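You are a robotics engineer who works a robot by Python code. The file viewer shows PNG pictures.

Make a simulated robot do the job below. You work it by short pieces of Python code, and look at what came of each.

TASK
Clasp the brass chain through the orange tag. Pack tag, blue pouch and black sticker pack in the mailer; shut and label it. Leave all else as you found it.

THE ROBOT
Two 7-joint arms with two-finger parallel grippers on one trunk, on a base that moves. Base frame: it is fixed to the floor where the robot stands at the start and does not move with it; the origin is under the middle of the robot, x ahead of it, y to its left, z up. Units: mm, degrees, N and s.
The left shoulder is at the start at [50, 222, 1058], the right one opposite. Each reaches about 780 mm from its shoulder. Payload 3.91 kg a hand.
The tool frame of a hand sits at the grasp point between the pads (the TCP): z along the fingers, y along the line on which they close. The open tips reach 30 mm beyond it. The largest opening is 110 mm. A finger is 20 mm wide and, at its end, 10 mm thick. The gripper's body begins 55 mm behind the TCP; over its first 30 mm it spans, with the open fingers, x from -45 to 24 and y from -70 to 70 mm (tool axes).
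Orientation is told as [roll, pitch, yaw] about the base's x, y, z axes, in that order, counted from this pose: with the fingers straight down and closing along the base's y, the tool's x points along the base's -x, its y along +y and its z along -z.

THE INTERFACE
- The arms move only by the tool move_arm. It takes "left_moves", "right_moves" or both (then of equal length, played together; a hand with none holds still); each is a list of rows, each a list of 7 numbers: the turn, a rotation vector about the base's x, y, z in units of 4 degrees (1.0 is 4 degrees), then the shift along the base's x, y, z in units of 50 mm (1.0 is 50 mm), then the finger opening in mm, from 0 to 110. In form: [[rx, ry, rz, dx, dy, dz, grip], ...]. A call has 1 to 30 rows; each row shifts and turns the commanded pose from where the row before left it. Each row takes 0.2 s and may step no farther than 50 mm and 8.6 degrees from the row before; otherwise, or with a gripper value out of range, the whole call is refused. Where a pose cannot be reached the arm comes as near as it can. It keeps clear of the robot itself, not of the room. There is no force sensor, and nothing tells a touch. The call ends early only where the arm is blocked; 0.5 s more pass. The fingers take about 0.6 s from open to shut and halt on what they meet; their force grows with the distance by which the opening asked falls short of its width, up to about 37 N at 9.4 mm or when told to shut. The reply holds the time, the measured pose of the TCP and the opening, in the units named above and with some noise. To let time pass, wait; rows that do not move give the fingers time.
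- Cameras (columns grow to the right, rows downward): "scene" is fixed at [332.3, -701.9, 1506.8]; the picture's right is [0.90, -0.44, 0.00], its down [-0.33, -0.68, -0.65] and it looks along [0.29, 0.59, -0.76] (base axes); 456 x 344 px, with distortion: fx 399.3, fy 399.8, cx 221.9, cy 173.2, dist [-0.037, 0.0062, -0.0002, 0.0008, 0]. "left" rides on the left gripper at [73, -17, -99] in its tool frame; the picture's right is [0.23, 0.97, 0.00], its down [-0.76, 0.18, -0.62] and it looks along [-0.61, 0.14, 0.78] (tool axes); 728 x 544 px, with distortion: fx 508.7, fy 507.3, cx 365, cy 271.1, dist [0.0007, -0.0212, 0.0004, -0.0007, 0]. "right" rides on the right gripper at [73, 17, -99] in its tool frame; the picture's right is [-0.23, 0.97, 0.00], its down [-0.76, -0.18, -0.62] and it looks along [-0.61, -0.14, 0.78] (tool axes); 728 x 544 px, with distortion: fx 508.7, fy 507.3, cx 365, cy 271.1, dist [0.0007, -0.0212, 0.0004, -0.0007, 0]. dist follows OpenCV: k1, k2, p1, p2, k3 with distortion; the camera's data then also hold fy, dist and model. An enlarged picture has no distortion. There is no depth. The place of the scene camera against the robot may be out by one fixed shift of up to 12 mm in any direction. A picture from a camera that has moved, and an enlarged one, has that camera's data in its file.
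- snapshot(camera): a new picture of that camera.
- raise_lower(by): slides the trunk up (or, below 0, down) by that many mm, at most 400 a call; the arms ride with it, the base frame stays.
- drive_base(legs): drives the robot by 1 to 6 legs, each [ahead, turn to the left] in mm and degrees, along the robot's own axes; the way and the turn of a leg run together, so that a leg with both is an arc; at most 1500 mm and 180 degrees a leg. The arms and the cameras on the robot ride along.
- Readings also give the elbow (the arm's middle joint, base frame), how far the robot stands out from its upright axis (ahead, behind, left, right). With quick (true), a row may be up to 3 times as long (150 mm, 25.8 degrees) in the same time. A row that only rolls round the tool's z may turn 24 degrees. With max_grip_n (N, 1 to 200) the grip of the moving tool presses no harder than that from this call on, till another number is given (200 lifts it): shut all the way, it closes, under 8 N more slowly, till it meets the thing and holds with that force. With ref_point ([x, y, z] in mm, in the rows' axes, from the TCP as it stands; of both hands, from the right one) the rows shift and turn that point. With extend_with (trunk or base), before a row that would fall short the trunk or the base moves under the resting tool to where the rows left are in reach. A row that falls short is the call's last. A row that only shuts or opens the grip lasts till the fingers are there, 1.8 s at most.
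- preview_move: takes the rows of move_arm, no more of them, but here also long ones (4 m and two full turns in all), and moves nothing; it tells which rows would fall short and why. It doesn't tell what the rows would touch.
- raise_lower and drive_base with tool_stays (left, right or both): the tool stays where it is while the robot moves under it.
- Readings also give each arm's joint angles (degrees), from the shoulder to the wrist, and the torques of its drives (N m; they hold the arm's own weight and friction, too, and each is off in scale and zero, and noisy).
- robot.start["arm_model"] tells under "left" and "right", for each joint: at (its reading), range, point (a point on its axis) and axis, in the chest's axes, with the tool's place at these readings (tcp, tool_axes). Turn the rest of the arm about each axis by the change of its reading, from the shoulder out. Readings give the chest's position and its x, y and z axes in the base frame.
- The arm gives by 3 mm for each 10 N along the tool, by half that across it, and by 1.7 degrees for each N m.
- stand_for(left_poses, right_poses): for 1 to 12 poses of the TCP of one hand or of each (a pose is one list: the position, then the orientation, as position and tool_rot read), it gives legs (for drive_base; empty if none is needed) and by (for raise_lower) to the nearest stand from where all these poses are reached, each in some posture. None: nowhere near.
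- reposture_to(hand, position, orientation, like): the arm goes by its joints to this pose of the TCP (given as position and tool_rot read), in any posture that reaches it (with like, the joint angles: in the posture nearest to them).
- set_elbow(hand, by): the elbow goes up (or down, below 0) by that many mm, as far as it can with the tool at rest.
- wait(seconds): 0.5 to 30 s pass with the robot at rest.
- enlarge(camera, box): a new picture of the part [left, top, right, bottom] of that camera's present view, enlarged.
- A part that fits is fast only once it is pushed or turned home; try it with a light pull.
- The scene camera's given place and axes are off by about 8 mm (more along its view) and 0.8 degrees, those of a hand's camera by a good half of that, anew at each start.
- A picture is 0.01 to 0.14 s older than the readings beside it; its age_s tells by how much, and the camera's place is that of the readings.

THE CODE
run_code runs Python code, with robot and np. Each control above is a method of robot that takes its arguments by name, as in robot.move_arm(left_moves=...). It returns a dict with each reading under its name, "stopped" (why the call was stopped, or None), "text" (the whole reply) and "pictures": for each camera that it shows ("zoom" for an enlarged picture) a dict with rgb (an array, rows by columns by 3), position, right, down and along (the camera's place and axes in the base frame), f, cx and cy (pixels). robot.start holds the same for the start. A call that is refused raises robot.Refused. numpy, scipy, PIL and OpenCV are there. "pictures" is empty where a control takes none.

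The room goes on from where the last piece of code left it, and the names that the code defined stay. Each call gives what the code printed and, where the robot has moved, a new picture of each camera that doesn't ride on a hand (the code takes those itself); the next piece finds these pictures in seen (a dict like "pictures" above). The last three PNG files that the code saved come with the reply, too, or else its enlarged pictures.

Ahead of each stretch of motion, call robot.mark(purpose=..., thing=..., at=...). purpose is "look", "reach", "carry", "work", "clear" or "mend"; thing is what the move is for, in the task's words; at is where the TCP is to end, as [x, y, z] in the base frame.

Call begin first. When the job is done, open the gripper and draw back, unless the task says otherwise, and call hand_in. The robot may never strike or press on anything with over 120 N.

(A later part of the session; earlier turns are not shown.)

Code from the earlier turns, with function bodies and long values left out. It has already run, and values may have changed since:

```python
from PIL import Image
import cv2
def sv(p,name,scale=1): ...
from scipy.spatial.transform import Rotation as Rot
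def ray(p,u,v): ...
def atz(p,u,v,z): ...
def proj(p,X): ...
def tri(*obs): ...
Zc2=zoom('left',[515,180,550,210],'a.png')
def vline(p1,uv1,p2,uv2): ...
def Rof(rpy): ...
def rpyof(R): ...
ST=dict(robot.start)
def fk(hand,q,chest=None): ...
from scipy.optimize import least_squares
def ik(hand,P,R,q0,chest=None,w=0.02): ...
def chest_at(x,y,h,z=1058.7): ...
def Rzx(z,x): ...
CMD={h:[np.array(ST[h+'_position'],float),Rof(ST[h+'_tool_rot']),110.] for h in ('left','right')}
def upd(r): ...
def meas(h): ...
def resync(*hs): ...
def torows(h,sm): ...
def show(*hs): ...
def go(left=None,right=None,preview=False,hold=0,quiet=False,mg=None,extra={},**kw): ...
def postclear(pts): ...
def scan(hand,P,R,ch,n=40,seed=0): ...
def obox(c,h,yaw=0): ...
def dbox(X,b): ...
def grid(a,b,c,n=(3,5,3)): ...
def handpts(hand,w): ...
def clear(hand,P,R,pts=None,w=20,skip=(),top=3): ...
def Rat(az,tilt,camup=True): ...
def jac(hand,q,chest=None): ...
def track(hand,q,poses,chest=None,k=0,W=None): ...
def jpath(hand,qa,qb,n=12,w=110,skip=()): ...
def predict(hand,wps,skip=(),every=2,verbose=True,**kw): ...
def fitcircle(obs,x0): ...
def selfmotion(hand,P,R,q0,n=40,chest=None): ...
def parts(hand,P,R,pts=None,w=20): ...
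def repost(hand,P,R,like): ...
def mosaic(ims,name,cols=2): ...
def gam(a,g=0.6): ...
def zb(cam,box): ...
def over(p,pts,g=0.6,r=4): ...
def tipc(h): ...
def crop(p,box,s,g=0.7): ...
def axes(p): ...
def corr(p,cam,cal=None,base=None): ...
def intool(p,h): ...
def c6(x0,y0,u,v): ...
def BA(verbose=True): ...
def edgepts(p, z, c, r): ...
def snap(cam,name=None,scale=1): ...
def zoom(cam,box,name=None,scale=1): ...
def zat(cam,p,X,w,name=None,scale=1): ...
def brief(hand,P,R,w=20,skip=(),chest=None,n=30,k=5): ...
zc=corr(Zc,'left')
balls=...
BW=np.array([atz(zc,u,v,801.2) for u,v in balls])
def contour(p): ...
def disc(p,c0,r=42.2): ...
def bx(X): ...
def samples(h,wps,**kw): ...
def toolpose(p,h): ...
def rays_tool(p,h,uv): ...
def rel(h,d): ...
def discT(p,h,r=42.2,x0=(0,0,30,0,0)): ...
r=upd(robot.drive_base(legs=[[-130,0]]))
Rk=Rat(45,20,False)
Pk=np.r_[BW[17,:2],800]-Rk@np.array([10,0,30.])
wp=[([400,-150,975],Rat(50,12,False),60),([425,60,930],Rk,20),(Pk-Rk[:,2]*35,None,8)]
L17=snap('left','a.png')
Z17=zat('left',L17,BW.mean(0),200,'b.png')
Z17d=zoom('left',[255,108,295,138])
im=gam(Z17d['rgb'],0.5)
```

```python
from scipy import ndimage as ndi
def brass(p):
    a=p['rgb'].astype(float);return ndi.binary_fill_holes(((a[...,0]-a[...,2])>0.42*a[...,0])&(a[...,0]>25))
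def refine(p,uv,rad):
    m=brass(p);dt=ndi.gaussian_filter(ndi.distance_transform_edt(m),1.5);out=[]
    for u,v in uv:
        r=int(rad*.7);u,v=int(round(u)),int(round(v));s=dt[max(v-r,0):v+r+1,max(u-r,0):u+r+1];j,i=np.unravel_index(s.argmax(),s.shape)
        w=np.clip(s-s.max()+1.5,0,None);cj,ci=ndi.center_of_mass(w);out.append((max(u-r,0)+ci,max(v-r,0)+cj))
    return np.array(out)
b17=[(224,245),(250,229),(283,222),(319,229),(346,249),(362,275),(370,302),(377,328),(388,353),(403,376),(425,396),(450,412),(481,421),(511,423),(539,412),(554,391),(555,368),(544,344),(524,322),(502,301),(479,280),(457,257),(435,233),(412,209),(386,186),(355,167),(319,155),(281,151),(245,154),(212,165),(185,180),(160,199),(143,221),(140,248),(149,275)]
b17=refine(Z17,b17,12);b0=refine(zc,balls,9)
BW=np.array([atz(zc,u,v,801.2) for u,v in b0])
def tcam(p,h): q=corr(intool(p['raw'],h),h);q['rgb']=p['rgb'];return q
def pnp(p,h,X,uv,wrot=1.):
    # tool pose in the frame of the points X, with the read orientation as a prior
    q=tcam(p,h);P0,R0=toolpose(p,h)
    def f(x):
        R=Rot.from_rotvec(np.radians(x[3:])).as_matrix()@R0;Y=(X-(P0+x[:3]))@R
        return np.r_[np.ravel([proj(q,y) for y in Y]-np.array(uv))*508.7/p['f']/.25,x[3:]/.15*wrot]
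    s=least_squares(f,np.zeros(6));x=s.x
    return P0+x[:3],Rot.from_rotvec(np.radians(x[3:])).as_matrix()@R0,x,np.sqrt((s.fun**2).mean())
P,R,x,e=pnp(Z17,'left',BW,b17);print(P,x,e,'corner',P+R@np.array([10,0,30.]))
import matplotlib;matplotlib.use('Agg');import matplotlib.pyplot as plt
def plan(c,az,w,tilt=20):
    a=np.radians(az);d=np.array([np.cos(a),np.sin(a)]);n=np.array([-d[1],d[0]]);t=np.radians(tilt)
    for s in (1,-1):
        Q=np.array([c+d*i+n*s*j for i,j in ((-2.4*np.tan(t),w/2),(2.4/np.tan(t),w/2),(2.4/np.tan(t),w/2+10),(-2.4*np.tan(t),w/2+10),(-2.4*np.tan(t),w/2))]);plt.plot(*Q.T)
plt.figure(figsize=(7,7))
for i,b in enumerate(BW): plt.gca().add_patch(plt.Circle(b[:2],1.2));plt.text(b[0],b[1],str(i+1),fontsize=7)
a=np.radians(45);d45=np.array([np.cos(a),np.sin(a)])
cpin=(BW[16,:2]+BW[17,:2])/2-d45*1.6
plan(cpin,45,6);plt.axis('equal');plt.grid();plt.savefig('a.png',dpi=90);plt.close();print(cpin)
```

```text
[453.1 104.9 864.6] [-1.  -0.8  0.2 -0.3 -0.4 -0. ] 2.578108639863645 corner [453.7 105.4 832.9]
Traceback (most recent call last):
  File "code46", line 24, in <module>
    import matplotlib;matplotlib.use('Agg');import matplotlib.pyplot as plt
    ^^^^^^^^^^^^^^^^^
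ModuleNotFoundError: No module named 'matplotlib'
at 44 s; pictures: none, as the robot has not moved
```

```python
def setpose(p,h,P,R):
    q=tcam(p,h);o=dict(q);o['position']=P+R@q['position']
    for k in('right','down','along'): o[k]=R@q[k]
    return o
q17=setpose(Z17,'left',P,R)
print(np.round([proj(q17,X) for X in BW]-b17,1).T)
def topdown(p,c,z,half=25,s=14):
    n=int(2*half*s);src=[];dst=[]
    for i,j in ((0,0),(n,0),(n,n),(0,n)):
        src.append(proj(p,[c[0]+half-j/s,c[1]+half-i/s,z]));dst.append((i,j))
    H=cv2.getPerspectiveTransform(np.float32(src),np.float32(dst))
    return gam(cv2.warpPerspective(p['rgb'],H,(n,n))).copy(),lambda X:(int((c[1]+half-X[1])*s),int((c[0]+half-X[0])*s))
B17=np.array([atz(q17,u,v,801.2) for u,v in b17])
def foot(im,f,c,az,w,tilt=20):
    a=np.radians(az);d=np.array([np.cos(a),np.sin(a)]);n=np.array([-d[1],d[0]]);t=np.radians(tilt)
    for s in (1,-1):
        Q=[f(c+d*i+n*s*j) for i,j in ((-2.4*np.tan(t),w/2),(2.4/np.tan(t),w/2),(2.4/np.tan(t),w/2+10),(-2.4*np.tan(t),w/2+10))]
        cv2.polylines(im,[np.array(Q)],True,(255,0,0),1)
    cv2.line(im,f(c-d*1.2*np.tan(t)),f(c+d*1.2/np.tan(t)),(0,0,255),2)
a=np.radians(45);d45=np.array([np.cos(a),np.sin(a)])
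cpin=B17[16,:2]*.6+B17[17,:2]*.4-d45*1.5
im,f=topdown(q17,[474,104],801.2);foot(im,f,cpin,45,6);Image.fromarray(im).save('a.png');print(cpin,B17[14:20])
```

```text
[[ 2.   2.2 -1.8 -6.3 -1.6  2.6  1.2  0.9 -0.7 -0.6 -4.5 -4.8 -3.9  0.1
   4.5  1.2 -1.1  0.6  1.   0.9  0.4  0.3  0.7  1.2  2.4  2.2  3.1  1.1
  -1.1 -2.7 -3.  -1.4 -0.5  2.4  2.4]
 [-1.8 -2.6 -1.4 -1.   2.5  1.3 -2.1  1.4  2.1  2.6  2.3  0.6 -0.2 -0.5
   2.8  3.4 -2.  -5.2 -2.2 -2.  -3.1 -2.9 -2.8 -2.1 -0.5  2.7  3.7  2.9
   2.9  2.1  2.1 -0.5 -2.2 -1.1  0.8]]
[462.  116.2] [[466.9 121.3 801.2]
 [464.5 120.  801.2]
 [463.3 118.3 801.2]
 [462.8 115.6 801.2]
 [463.  112.5 801.2]
 [463.4 109.4 801.2]]
at 44 s; pictures: a.png
```

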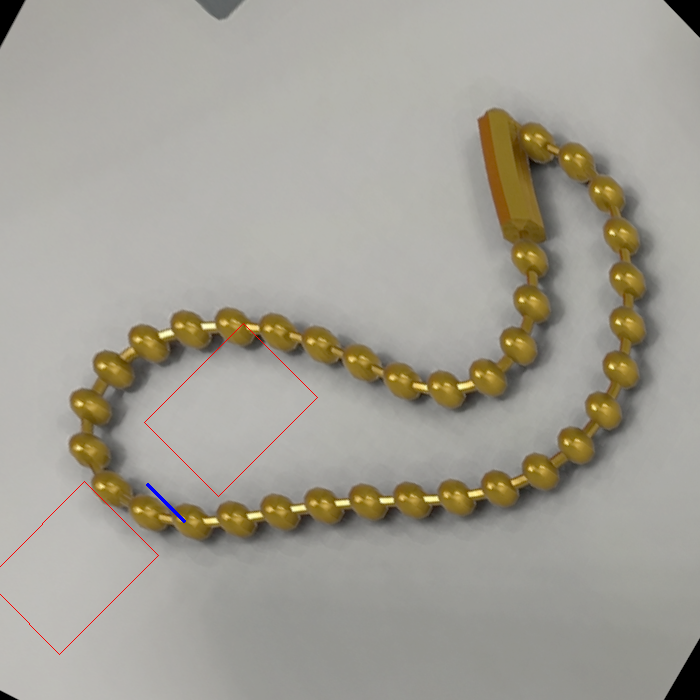

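```python
def brass(p,amax=None):
    a=p['rgb'].astype(float);m=((a[...,0]-a[...,2])>0.42*a[...,0])&(a[...,0]>25)
    h=ndi.binary_fill_holes(m)&~m;l,n=ndi.label(h);amax=amax or (p['f']/508.7*3)**2
    sz=ndi.sum(h,l,range(1,n+1));return m|np.isin(l,1+np.where(sz<amax)[0])
b17=[(224,245),(250,229),(283,222),(319,229),(346,249),(362,275),(370,302),(377,328),(388,353),(403,376),(425,396),(450,412),(481,421),(511,423),(539,412),(554,391),(555,368),(544,344),(524,322),(502,301),(479,280),(457,257),(435,233),(412,209),(386,186),(355,167),(319,155),(281,151),(245,154),(212,165),(185,180),(160,199),(143,221),(140,248),(149,275)]
b17=refine(Z17,b17,10);b0=refine(zc,balls,8)
BW=np.array([atz(zc,u,v,801.2) for u,v in b0])
P,R,x,e=pnp(Z17,'left',BW[1:-1],b17[1:-1]);print(P,x,e,'corner',P+R@np.array([10,0,30.]))
q17=setpose(Z17,'left',P,R);B17=np.array([atz(q17,u,v,801.2) for u,v in b17])
print(np.linalg.norm(np.diff(B17,axis=0),axis=1))
cpin=B17[16,:2]*.75+B17[17,:2]*.25-d45*1.5
im,f=topdown(q17,[474,104],801.2);foot(im,f,cpin,45,6);Image.fromarray(im).save('a.png');print(cpin,B17[14:20])
P17,R17=P,R
```

```text
[453.8 104.9 864.2] [-0.2 -0.8 -0.2 -0.1 -0.   0. ] 0.21130206554716113 corner [454.3 105.5 832.6]
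[3.2 3.1 3.1 3.1 3.1 3.2 3.1 3.1 3.2 3.1 3.1 3.1 3.1 3.1 3.1 3.2 3.1 3.2
 3.2 3.1 3.2 3.2 3.1 3.1 3.2 3.2 3.1 3.1 3.1 3.2 3.2 3.2 3.1 3.2]
[461.2 116.4] [[466.9 122.5 801.2]
 [464.2 120.9 801.2]
 [462.5 118.2 801.2]
 [461.8 115.2 801.2]
 [462.  112.  801.2]
 [462.5 108.9 801.2]]
at 44 s; pictures: a.png
```

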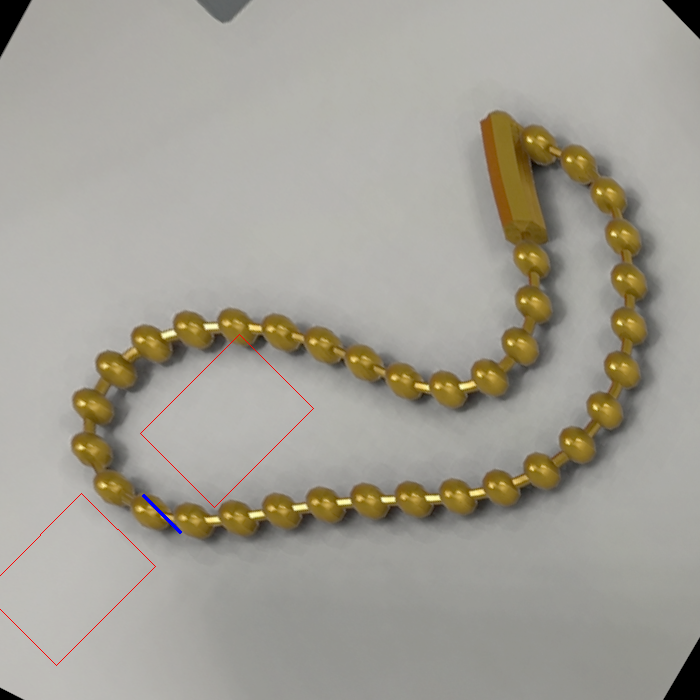

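```python
CORN=np.array([10,0,30.])
cpin=cpin+0.5*np.array([-.707,.707])
dv=np.r_[cpin,806]-(P17+R17@CORN)
CMD['left'][2]=5.5
robot.mark(purpose='reach',thing='brass chain',at=list(map(float,CMD['left'][0]+dv-[0,0,6])))
go(left=[(CMD['left'][0]+dv,None,5.5)],step=10,mg=15)
L19=snap('left');
def locate(h,p,X,c,w=200,name=None,vis=None):
    z=zat(h,p,c,w,name);uv=np.array([proj(z,x) for x in X]);return z,uv
Z19=zat('left',L19,BW.mean(0),230,'b.png')
```

```text
t 45.5 4 rows
left p [458.6 117.4 838.4] err [-0.6  0.1  0.5] rerr [-0.1  0.1  0. ] w 9.2 q [89.1, 61.4, -124.9, 116.9, 49.9, -64.6, 111.8] elb [261.7, 263.3, 1172.3]
at 46 s; pictures: scene, b.png
```

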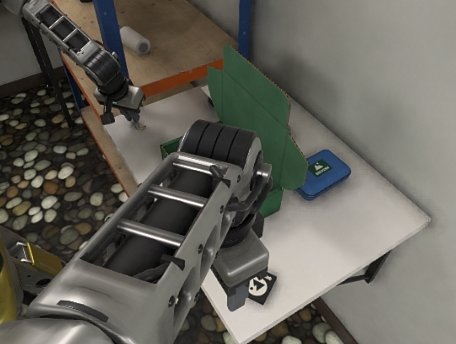

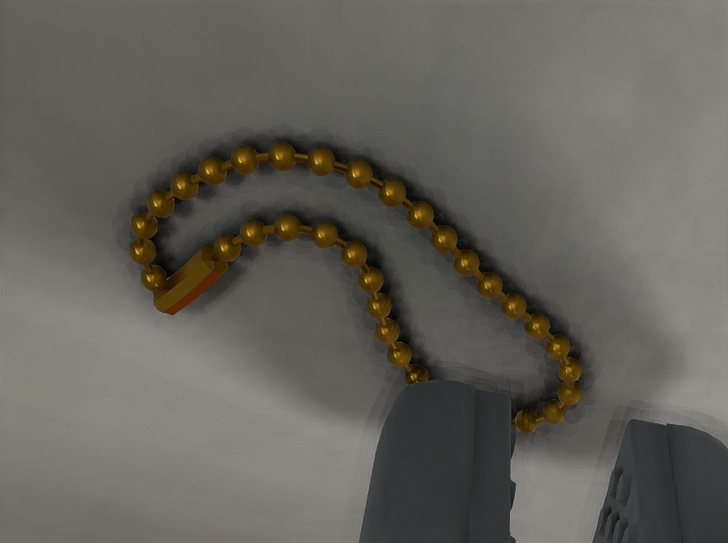

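```python
idx=[1,2,3,4,5,6,7,8,16,17,18,19,20,21,22,23,24,25,26,27,28,29,30,31,32,33]
def autopnp(z,h,X,rad=10):
    uv=np.array([proj(z,x) for x in X]);m=ndi.gaussian_filter(ndi.distance_transform_edt(brass(z)),2)
    best=max(((ndi.map_coordinates(m,[uv[:,1]+dy,uv[:,0]+dx],order=1).sum(),dx,dy) for dx in range(-30,31,2) for dy in range(-30,31,2)))
    uv=refine(z,uv+best[1:],rad);return pnp(z,h,X,uv)
P,R,x,e=autopnp(Z19,'left',B17[idx]);print(x,e,'corner',P+R@CORN,'want',cpin)
q19=setpose(Z19,'left',P,R);P19,R19=P,R
L19b=snap('left');Z19b=zat('left',L19b,BW.mean(0),230)
w=ST['left_width']
im=gam(Z19b['rgb']).copy()
for y in (-2.75,2.75,-12.75):
    u,v=proj(tcam(Z19b,'left'),[10,y,30]);cv2.circle(im,(int(u),int(v)),3,(255,0,0),1)
Image.fromarray(im).save('a.png')
```

```text
[ 0.3 -1.5 -0.3 -0.1 -0.   0.1] 0.2837229484744531 corner [461.  117.  806.9] want [460.9 116.8]
at 46 s; pictures: a.png
```

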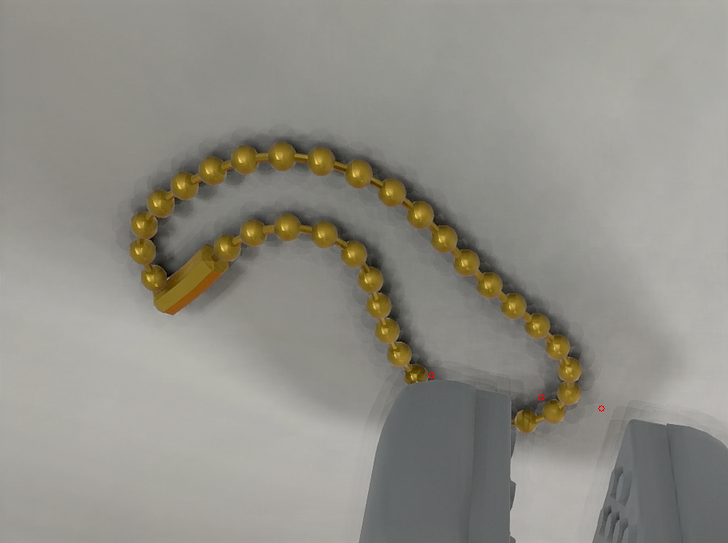

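```python
r=upd(robot.wait(seconds=0.5));print(ST['t']);show('left')
```

```text
46.0
left p [458.6 117.4 838.5] err [-0.6  0.1  0.6] rerr [-0.1  0.  -0. ] w 8.9 q [89.1, 61.4, -124.9, 116.9, 49.9, -64.6, 111.8] elb [261.7, 263.3, 1172.3]
at 46 s; pictures: scene
```

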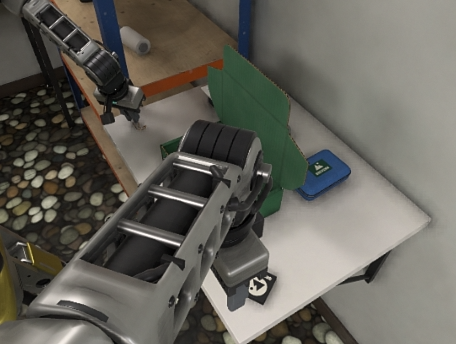

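```python
dv=np.r_[cpin+1.5*np.array([-.707,.707]),799.2]-(P19+R19@CORN)
go(left=[(CMD['left'][0]+dv*[1,1,.4],None,None),(CMD['left'][0]+dv,None,None)],n=2,ease=False,blend=False)
print(ST['left_joint torques'])
L20=snap('left');Z20=zat('left',L20,BW.mean(0),230,'a.png')
P,R,x,e=autopnp(Z20,'left',B17[[i for i in idx if i not in (7,8,16,17)]]);print(x,e,'corner',P+R@CORN)
```

```text
t 47.0 2 rows
left p [458.9 118.  832.2] err [ 0.9 -0.1  1.9] rerr [-0.1  0.  -0. ] w 7.6 q [87.9, 61.0, -125.0, 116.2, 48.8, -63.9, 112.4] elb [265.4, 263.0, 1167.5]
[8.87, -0.19, 5.45, 1.35, -0.23, -0.24, -0.14]
[ 0.6  0.1 -1.9  0.5 -0.8  0.1] 2.5816050836266466 corner [461.5 118.4 798.2]
at 47 s; pictures: scene, a.png
```

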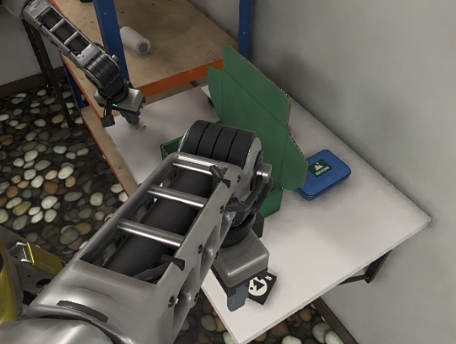

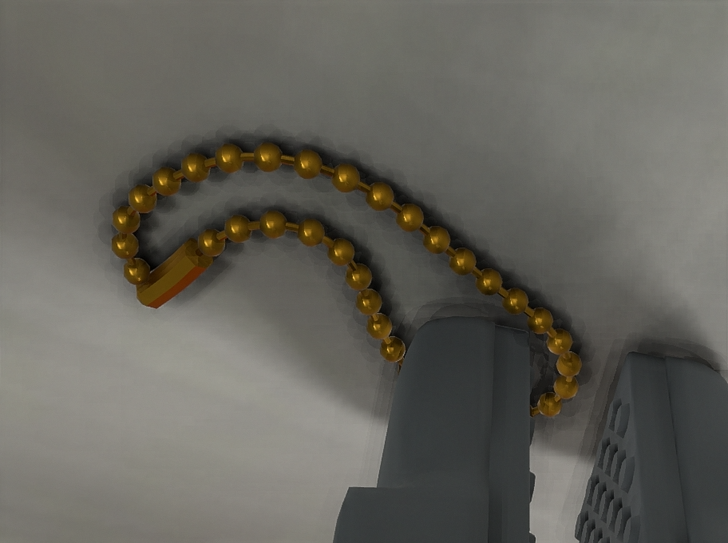

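```python
b20={1:(237,229),2:(273,224),3:(311,232),4:(341,251),5:(358,276),6:(369,301),7:(379,326),8:(392,349),14:(549,405),15:(566,390),16:(568,366),17:(559,342),18:(540,321),19:(515,300),20:(489,281),21:(463,260),22:(437,238),23:(410,217),24:(380,196),25:(346,177),26:(308,163),27:(268,157),28:(230,158),29:(195,167),30:(166,182),31:(142,199),32:(125,220),33:(124,246),34:(136,273)}
ks=list(b20);uv=refine(Z20,[b20[k] for k in ks],10)
for sel in ([1,2,3,28,29,30,31,32,33],[k for k in ks if k>16 and k<34]):
    P,R,x,e=pnp(Z20,'left',B17[sel],[uv[ks.index(k)] for k in sel]);print(x,e,'corner',P+R@CORN)
    q=setpose(Z20,'left',P,R);print([(k,np.round(atz(q,*u,801.2)[:2]-B17[k,:2],1).tolist()) for k,u in zip(ks,uv)])
Image.fromarray(gam(zoom('left',[325,155,425,230])['rgb'],.5)).save('a.png')
```

```text
[-0.2 -0.3 -0.7 -0.1 -0.2  0.2] 0.7719596692753885 corner [460.4 117.6 799.3]
[(1, [0.0, -0.0]), (2, [0.0, 0.0]), (3, [0.1, 0.1]), (4, [0.2, 0.1]), (5, [0.1, 0.1]), (6, [-0.0, 0.1]), (7, [-0.2, 0.2]), (8, [-0.2, 0.2]), (14, [-0.3, -0.0]), (15, [-0.3, -0.0]), (16, [-0.5, 0.2]), (17, [-0.7, 0.3]), (18, [-0.8, 0.3]), (19, [-0.8, 0.3]), (20, [-0.6, 0.3]), (21, [-0.3, 0.4]), (22, [0.0, 0.5]), (23, [0.3, 0.5]), (24, [0.4, 0.5]), (25, [0.4, 0.5]), (26, [0.2, 0.5]), (27, [0.1, 0.3]), (28, [0.0, 0.1]), (29, [-0.0, -0.0]), (30, [0.0, -0.0]), (31, [-0.0, -0.1]), (32, [-0.1, -0.1]), (33, [-0.1, -0.1]), (34, [-0.1, -0.1])]
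[ 1.   0.3 -2.2  0.6 -0.9 -0.2] 2.948735556034365 corner [462.  118.6 797.8]
[(1, [-0.0, -0.2]), (2, [0.0, -0.2]), (3, [0.2, -0.1]), (4, [0.3, -0.1]), (5, [0.3, -0.2]), (6, [0.2, -0.2]), (7, [0.1, -0.1]), (8, [0.1, -0.1]), (14, [0.3, -0.5]), (15, [0.2, -0.5]), (16, [0.0, -0.3]), (17, [-0.3, -0.2]), (18, [-0.4, -0.2]), (19, [-0.4, -0.1]), (20, [-0.3, -0.1]), (21, [-0.0, 0.0]), (22, [0.3, 0.1]), (23, [0.5, 0.2]), (24, [0.5, 0.3]), (25, [0.4, 0.3]), (26, [0.2, 0.3]), (27, [0.1, 0.1]), (28, [-0.1, -0.0]), (29, [-0.1, -0.1]), (30, [-0.1, -0.2]), (31, [-0.2, -0.2]), (32, [-0.2, -0.2]), (33, [-0.2, -0.2]), (34, [-0.1, -0.3])]
at 47 s; pictures: a.png
```

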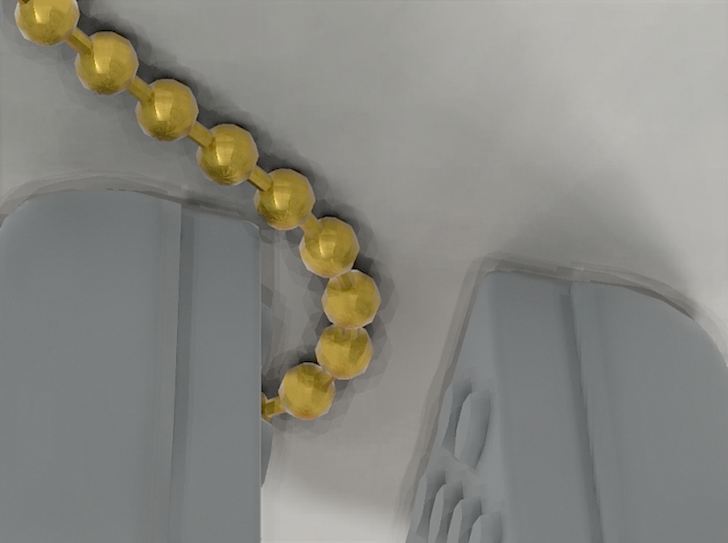

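```python
go(left=[(None,None,0)],hold=2)
L21=snap('left');Z21=zoom('left',[250,130,450,280],'a.png')
robot.mark(purpose='carry',thing='brass chain',at=list(map(float,CMD['left'][0]+[-10,-10,85])))
go(left=[(CMD['left'][0]+[0,0,15],None,None),(CMD['left'][0]+[-6,-14,85],None,None)],step=16)
L22=snap('left','b.png')
```

```text
t 48.0 3 rows
left p [458.7 117.8 832.2] err [ 0.7 -0.3  1.9] rerr [-0.1 -0.1 -0. ] w 0.0 q [87.8, 61.0, -125.0, 116.3, 48.7, -63.9, 112.5] elb [265.4, 263.0, 1167.5]
t 49.8 7 rows
left p [452.8 104.  914.2] err [ 0.8 -0.1 -1.1] rerr [-0.1 -0.1 -0. ] w 0.0 q [99.8, 65.7, -121.3, 126.3, 59.3, -74.8, 108.2] elb [244.0, 275.4, 1196.1]
at 50 s; pictures: scene, a.png, b.png
```

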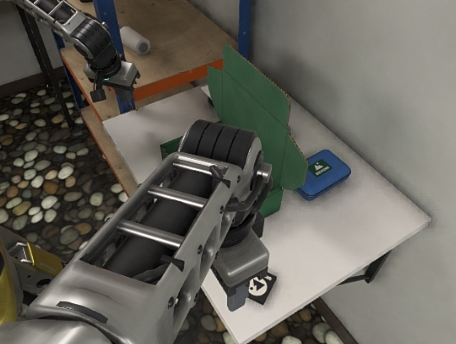

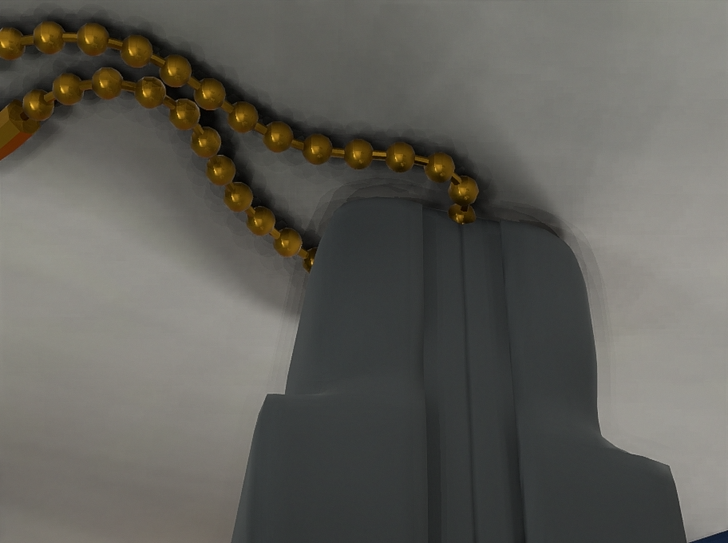

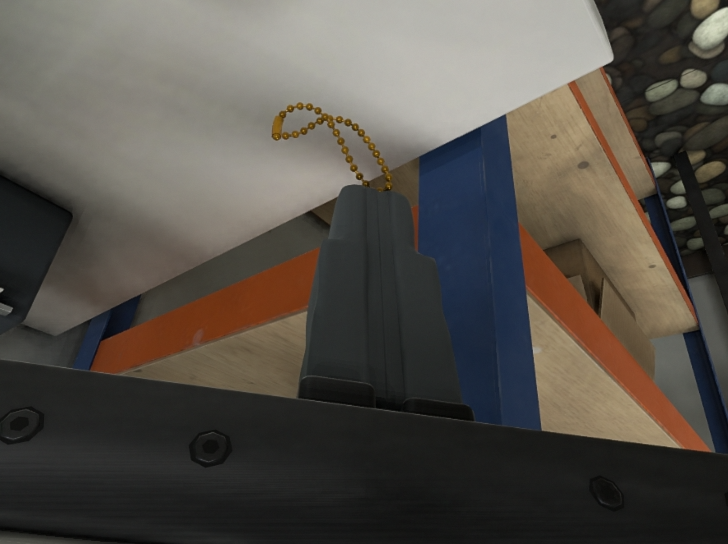

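```python
Z22=zoom('left',[250,85,410,205]);Image.fromarray(gam(Z22['rgb'])).save('a.png')
Z22b=zoom('left',[255,100,315,145]);Image.fromarray(gam(Z22b['rgb'])).save('b.png')
S22=snap('scene');Z22s=zat('scene',S22,[455,100,855],60,'c.png',2)
```

```text
at 53 s; pictures: a.png, b.png, c.png
```

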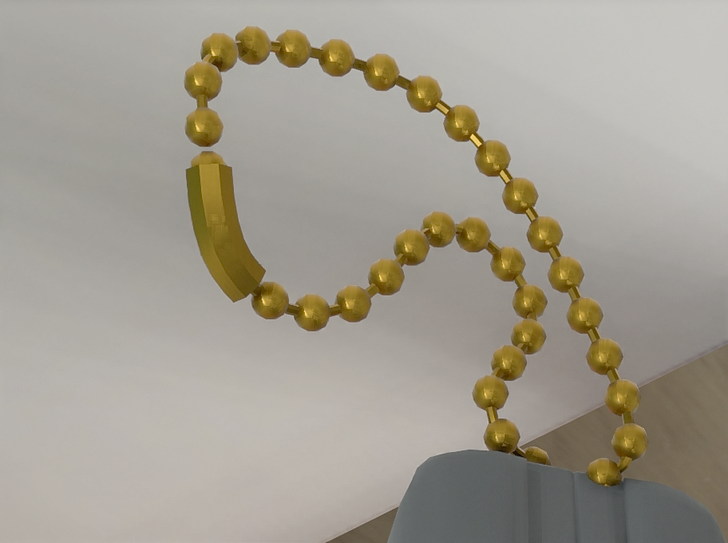

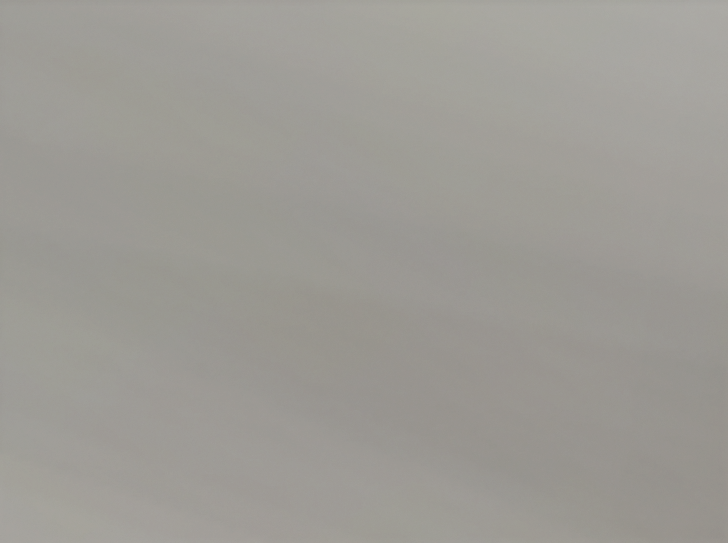

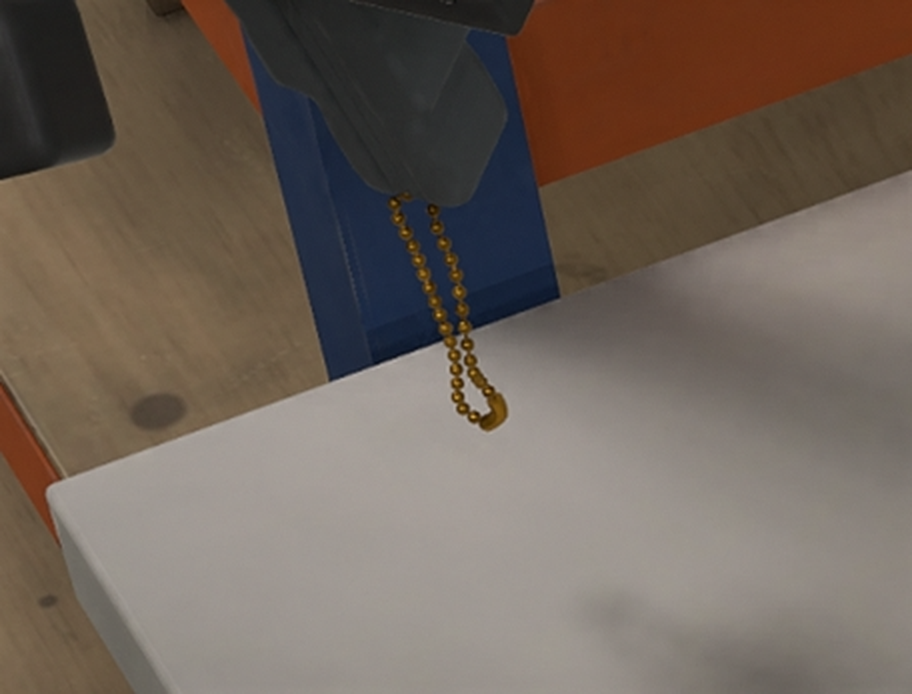

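```python
ims=[]
for i in range(6):
    r=upd(robot.wait(seconds=0.5))
    z=zoom('left',[270,60,470,210]);ims.append(cv2.resize(gam(z['rgb']),(546,407)))
print(ST['t']);mosaic(ims,'a.png',3)
```

```text
59.9
at 60 s; pictures: scene, a.png
```

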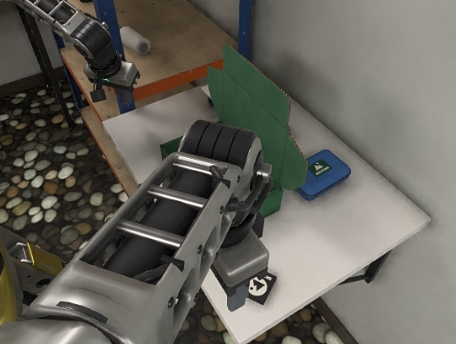

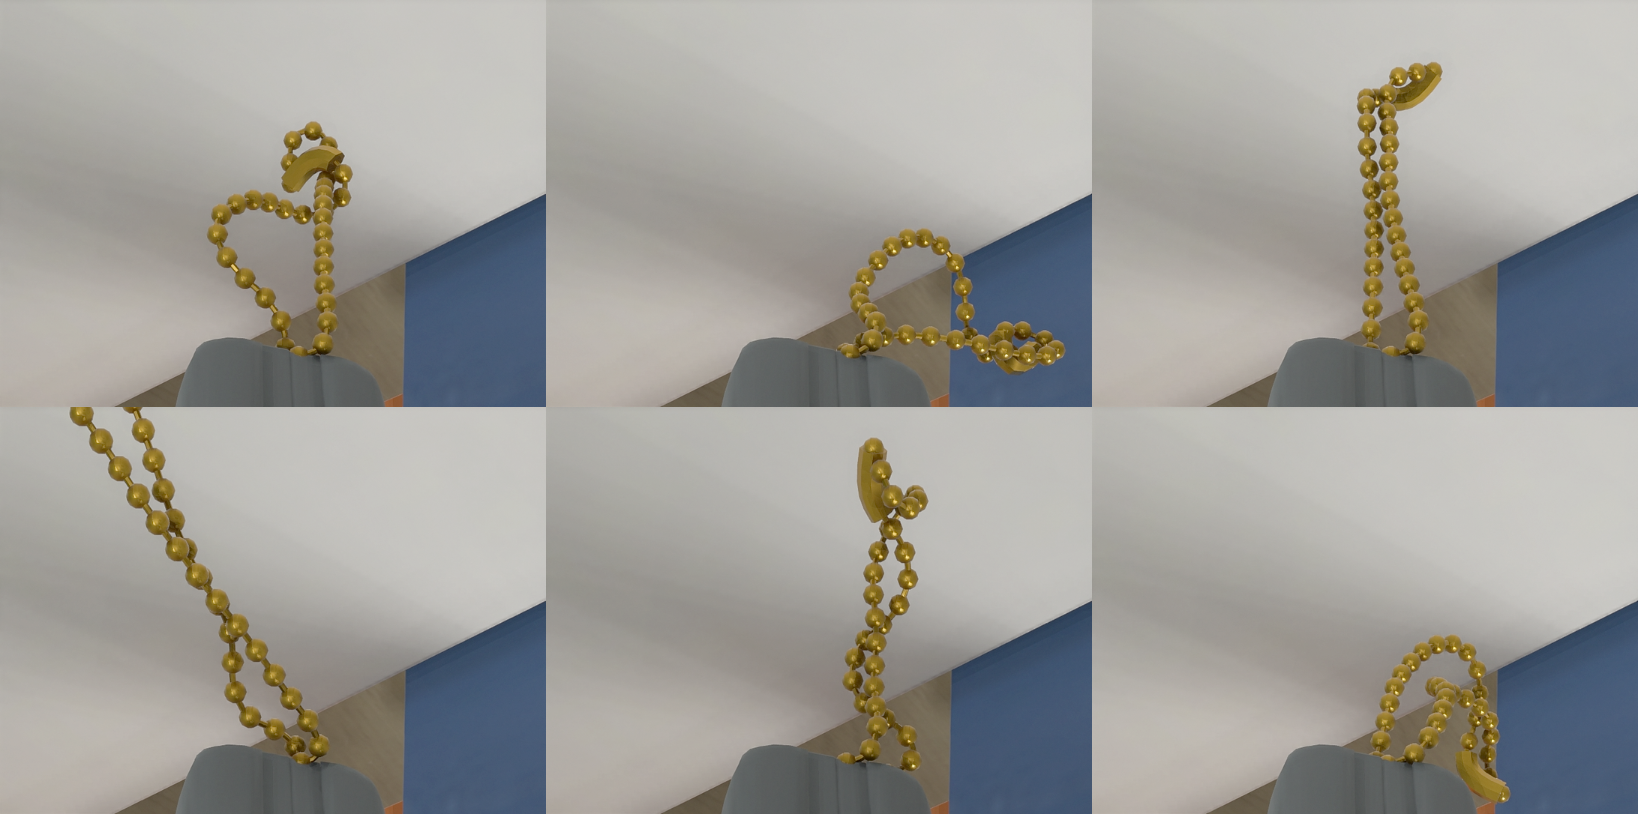

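```python
Rk=CMD['left'][1]
def at_corner(X,R): return np.array(X,float)-R@CORN
robot.mark(purpose='carry',thing='brass chain',at=list(map(float,at_corner([528,45,804],Rk))))
wp=[(at_corner([482,90,862],Rk),None,None),(at_corner([492,80,838],Rk),None,None),(at_corner([515,58,812],Rk),None,None),(at_corner([528,45,804],Rk),None,None)]
predict('left',wp,verbose=False,skip=(('finger','table'),))
go(left=wp,step=12)
L23=snap('left','a.png')
```

```text
left 5 rows, worst (9, 'cam', 'box')
t 62.9 12 rows
left p [526.1  45.2 835.8] err [-1.3  0.8  0.2] rerr [-0.1 -0.1 -0. ] w 0.0 q [86.7, 42.5, -119.2, 103.6, 58.1, -67.1, 114.7] elb [341.8, 206.2, 1159.5]
at 63 s; pictures: scene, a.png
```

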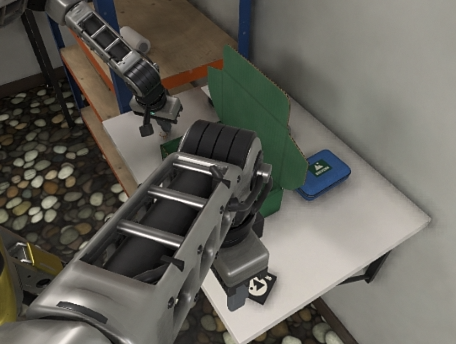

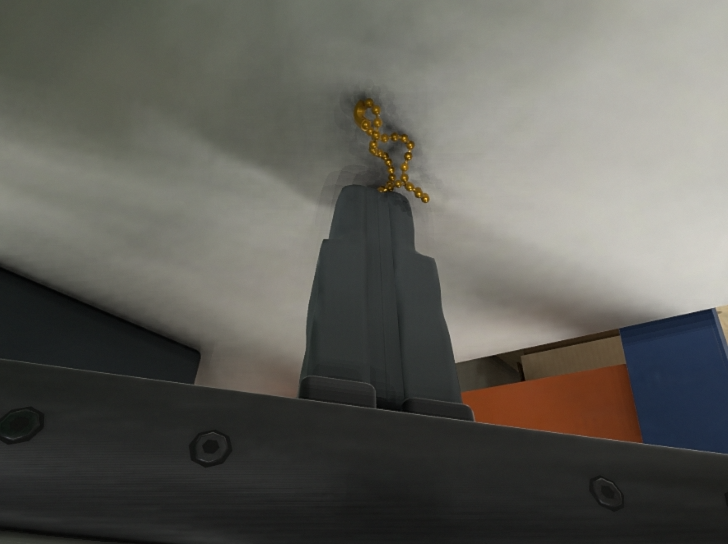

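```python
go(left=[(None,None,0)],mg=2,hold=2)
ims=[]
for i in range(3):
    r=upd(robot.wait(seconds=0.5));print(ST['left_width'])
    z=zoom('left',[290,75,490,225]);ims.append(cv2.resize(gam(z['rgb']),(546,407)))
print(ST['t']);mosaic(ims,'a.png',3)
```

```text
t 66.2 3 rows
left p [526.   45.2 835.8] err [-1.4  0.8  0.2] rerr [-0.1 -0.1 -0. ] w 0.0 q [86.7, 42.5, -119.2, 103.7, 58.1, -67.1, 114.7] elb [338.8, 206.2, 1161.1]
0.0
0.0
0.0
68.2
at 68 s; pictures: scene, a.png
```

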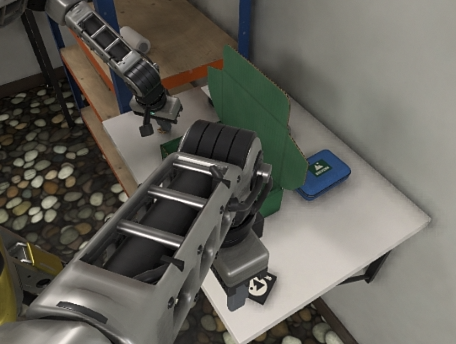

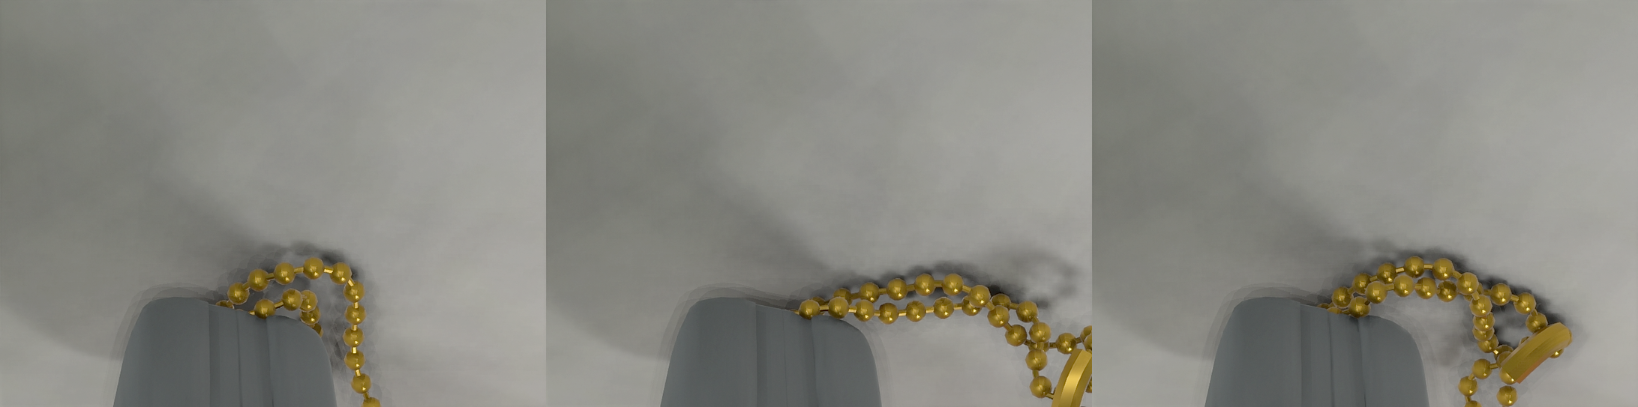

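```python
robot.mark(purpose='clear',thing='brass chain',at=list(map(float,CMD['left'][0]+[0,10,40])))
go(left=[(None,None,8)],mg=200,hold=1)
go(left=[(CMD['left'][0]+[0,12,40],None,None)],step=20)
L24=snap('left','a.png')
m=brass(L24);l,n=ndi.label(m);print([(int((l==i+1).sum()),np.round(ndi.center_of_mass(l==i+1))) for i in range(n) if 100<(l==i+1).sum()<5000])
```

```text
t 69.2 2 rows
left p [526.   45.2 835.8] err [-1.4  0.8  0.2] rerr [-0.1 -0.1 -0. ] w 8.1 q [86.7, 42.5, -119.2, 103.7, 58.1, -67.1, 114.7] elb [338.8, 206.2, 1161.1]
t 70.5 4 rows
left p [527.5  57.1 876.2] err [0.1 0.7 0.6] rerr [-0.1 -0.1 -0.1] w 8.1 q [92.4, 46.4, -118.7, 107.6, 62.1, -69.6, 111.3] elb [325.7, 217.6, 1184.3]
[(1692, array([ 72., 404.])), (364, array([248., 711.])), (1420, array([370., 371.])), (1085, array([380., 247.]))]
at 70 s; pictures: scene, a.png
```

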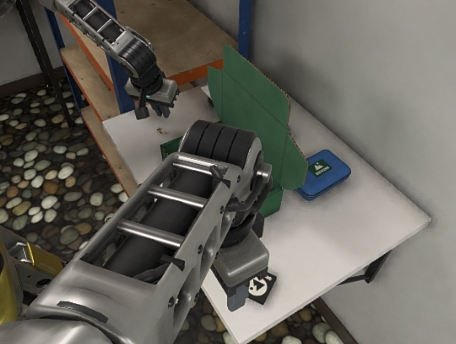

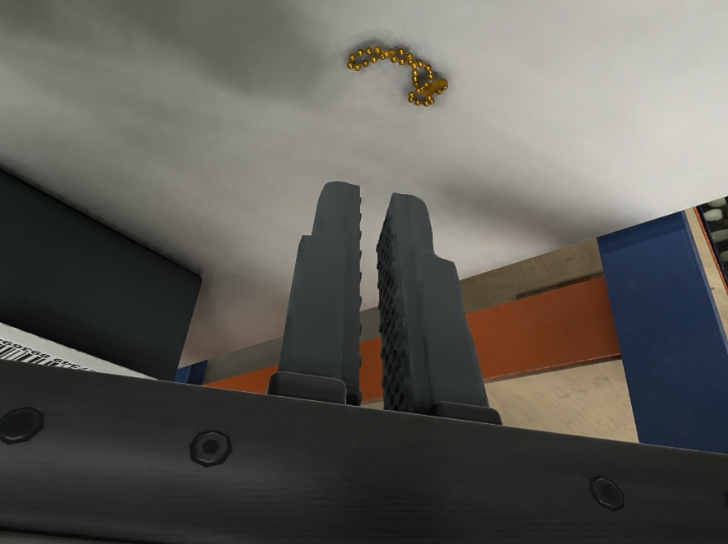

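```python
Z24=zoom('left',[335,30,465,127]);Image.fromarray(gam(Z24['rgb'])).resize((1456,1086),Image.LANCZOS).save('a.png')
c=atz(L24,400,75,801.2);print(c)
im,f=topdown(Z24,c,801.2,half=24,s=16);Image.fromarray(im).save('b.png')
```

```text
[522.1  54.9 801.2]
at 70 s; pictures: a.png, b.png
```

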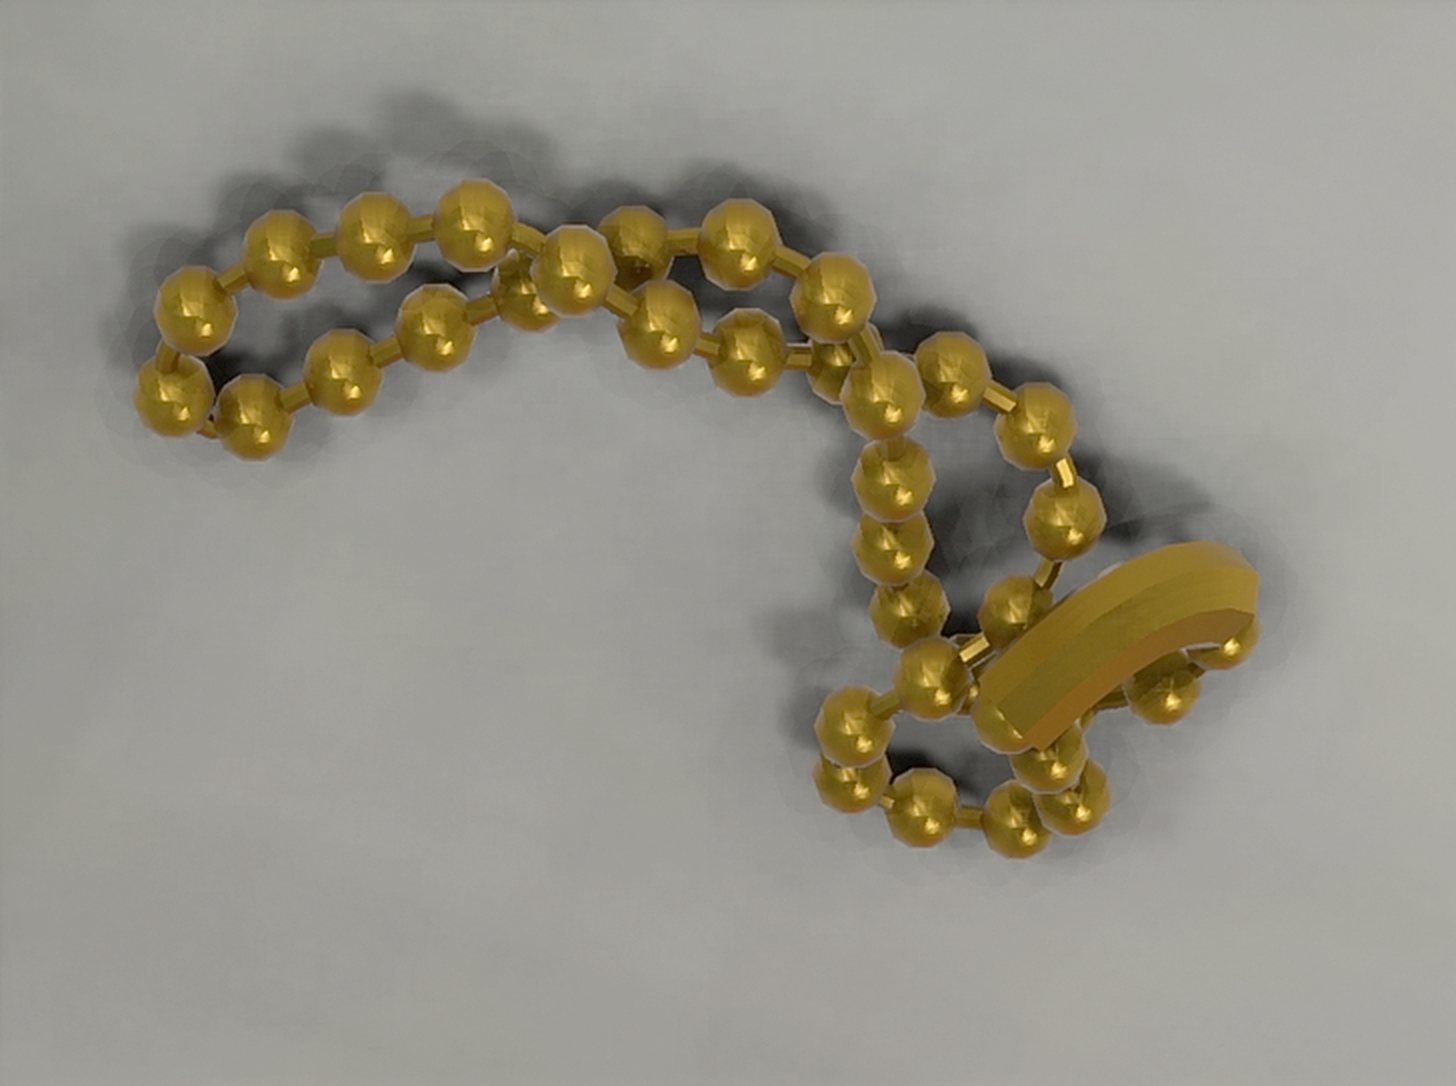

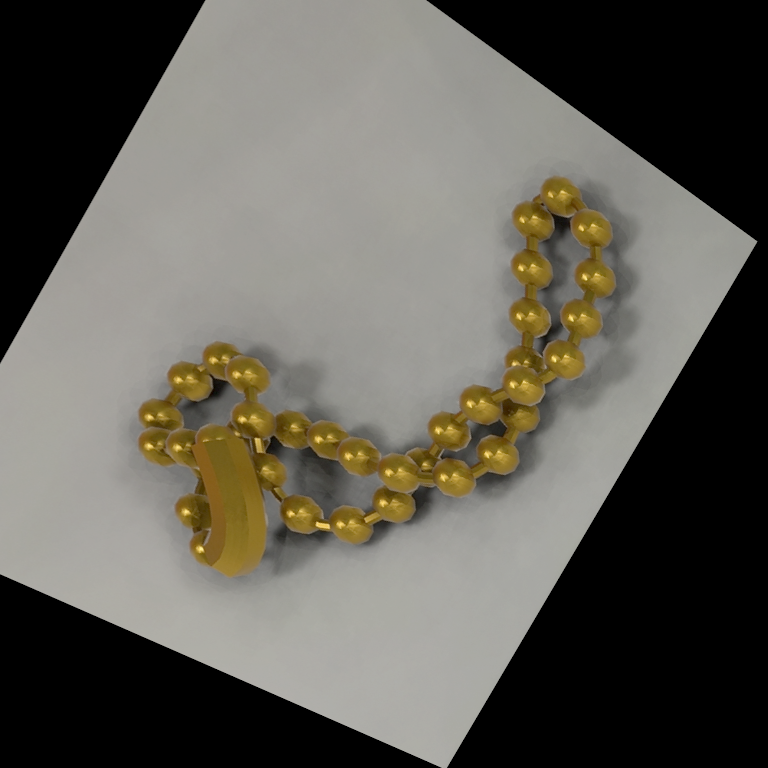

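```python
S24=snap('scene');Z24s=zat('scene',S24,[522,55,802],36)
Image.fromarray(gam(Z24s['rgb'],.8)).resize((1368,1041),Image.LANCZOS).save('a.png')
print(Z24s['f'],Z24s['rgb'].shape)
for nm,(u,v) in dict(tip=(173,398),low=(1017,820),mouth=(1005,715),rear=(1235,590)).items():
    print(nm,[np.round(proj(Z24s,atz(Z24,u/2,v/2,z))*3) for z in (801.2,804,807,810)])
```

```text
5034.0 (347, 456, 3)
tip [array([888., 585.]), array([873., 575.]), array([857., 563.]), array([841., 552.])]
low [array([573., 423.]), array([564., 416.]), array([554., 408.]), array([543., 399.])]
mouth [array([571., 461.]), array([562., 453.]), array([552., 444.]), array([541., 435.])]
rear [array([468., 499.]), array([461., 490.]), array([452., 481.]), array([444., 471.])]
at 70 s; pictures: a.png
```

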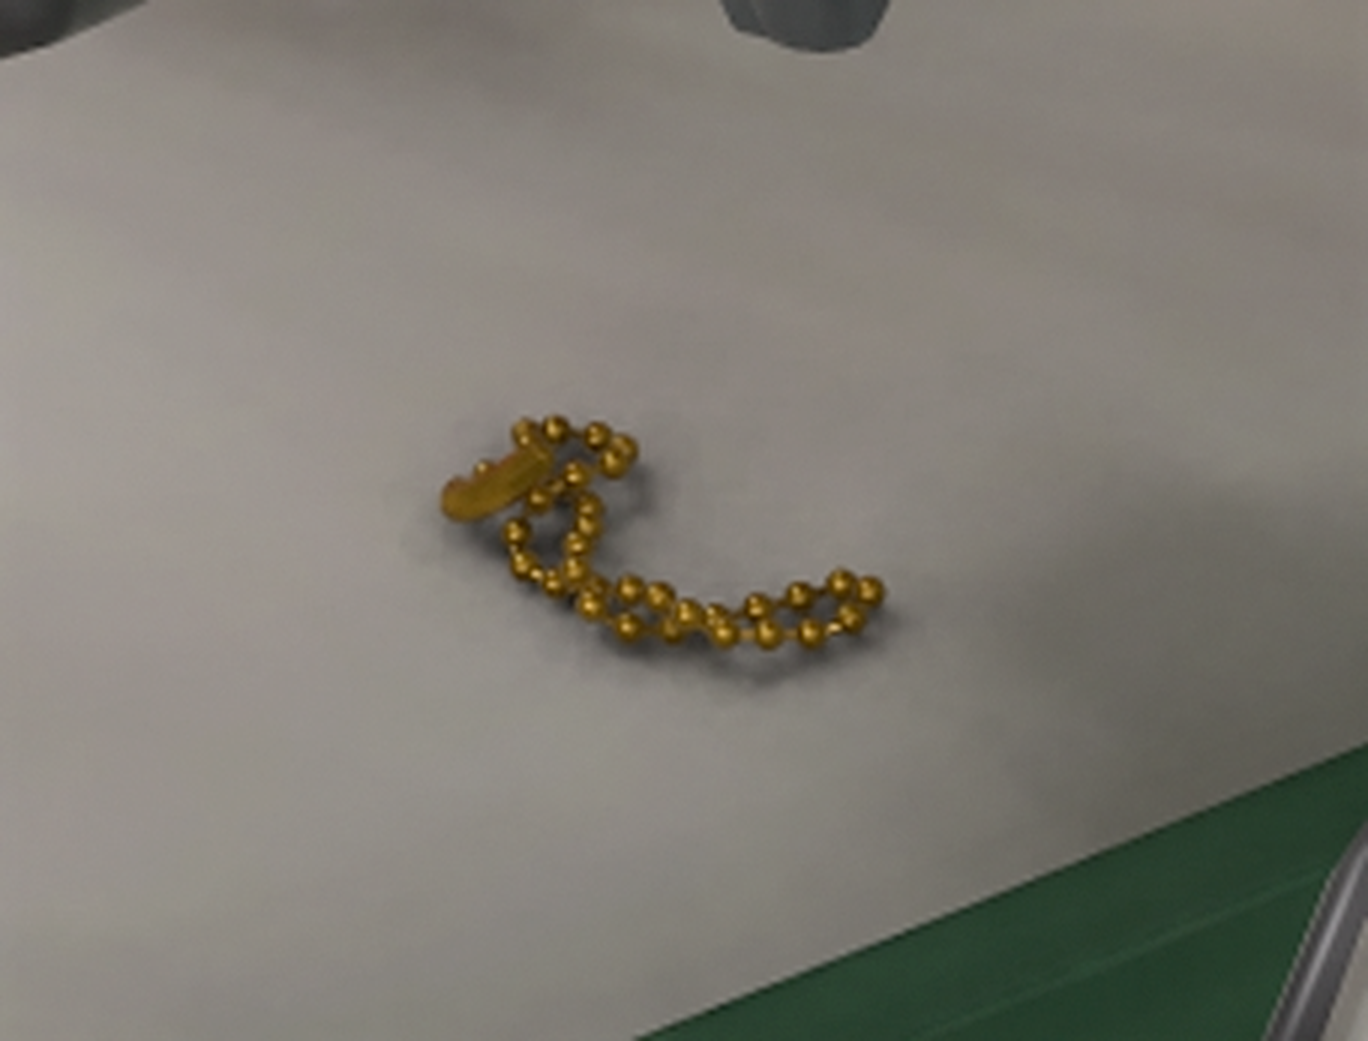

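```python
Rv0=Rof([0,0,0])
robot.mark(purpose='mend',thing='brass chain',at=[536,43.5,830])
wp=[([536,44,842],Rv0,12)]
predict('left',wp,verbose=False,skip=(('finger','table'),))
go(left=wp)
L25=snap('left');Z25=zat('left',L25,[522,55,802],190,'a.png')
```

```text
left 8 rows, worst (2, 'fore', 'post')
t 72.5 8 rows
left p [535.3  43.6 842.2] err [-0.7 -0.4  0.2] rerr [0.  0.1 0. ] w 12.0 q [87.7, 42.7, -116.8, 90.5, 87.8, -61.7, 44.3] elb [340.7, 204.3, 1169.3]
at 72 s; pictures: scene, a.png
```

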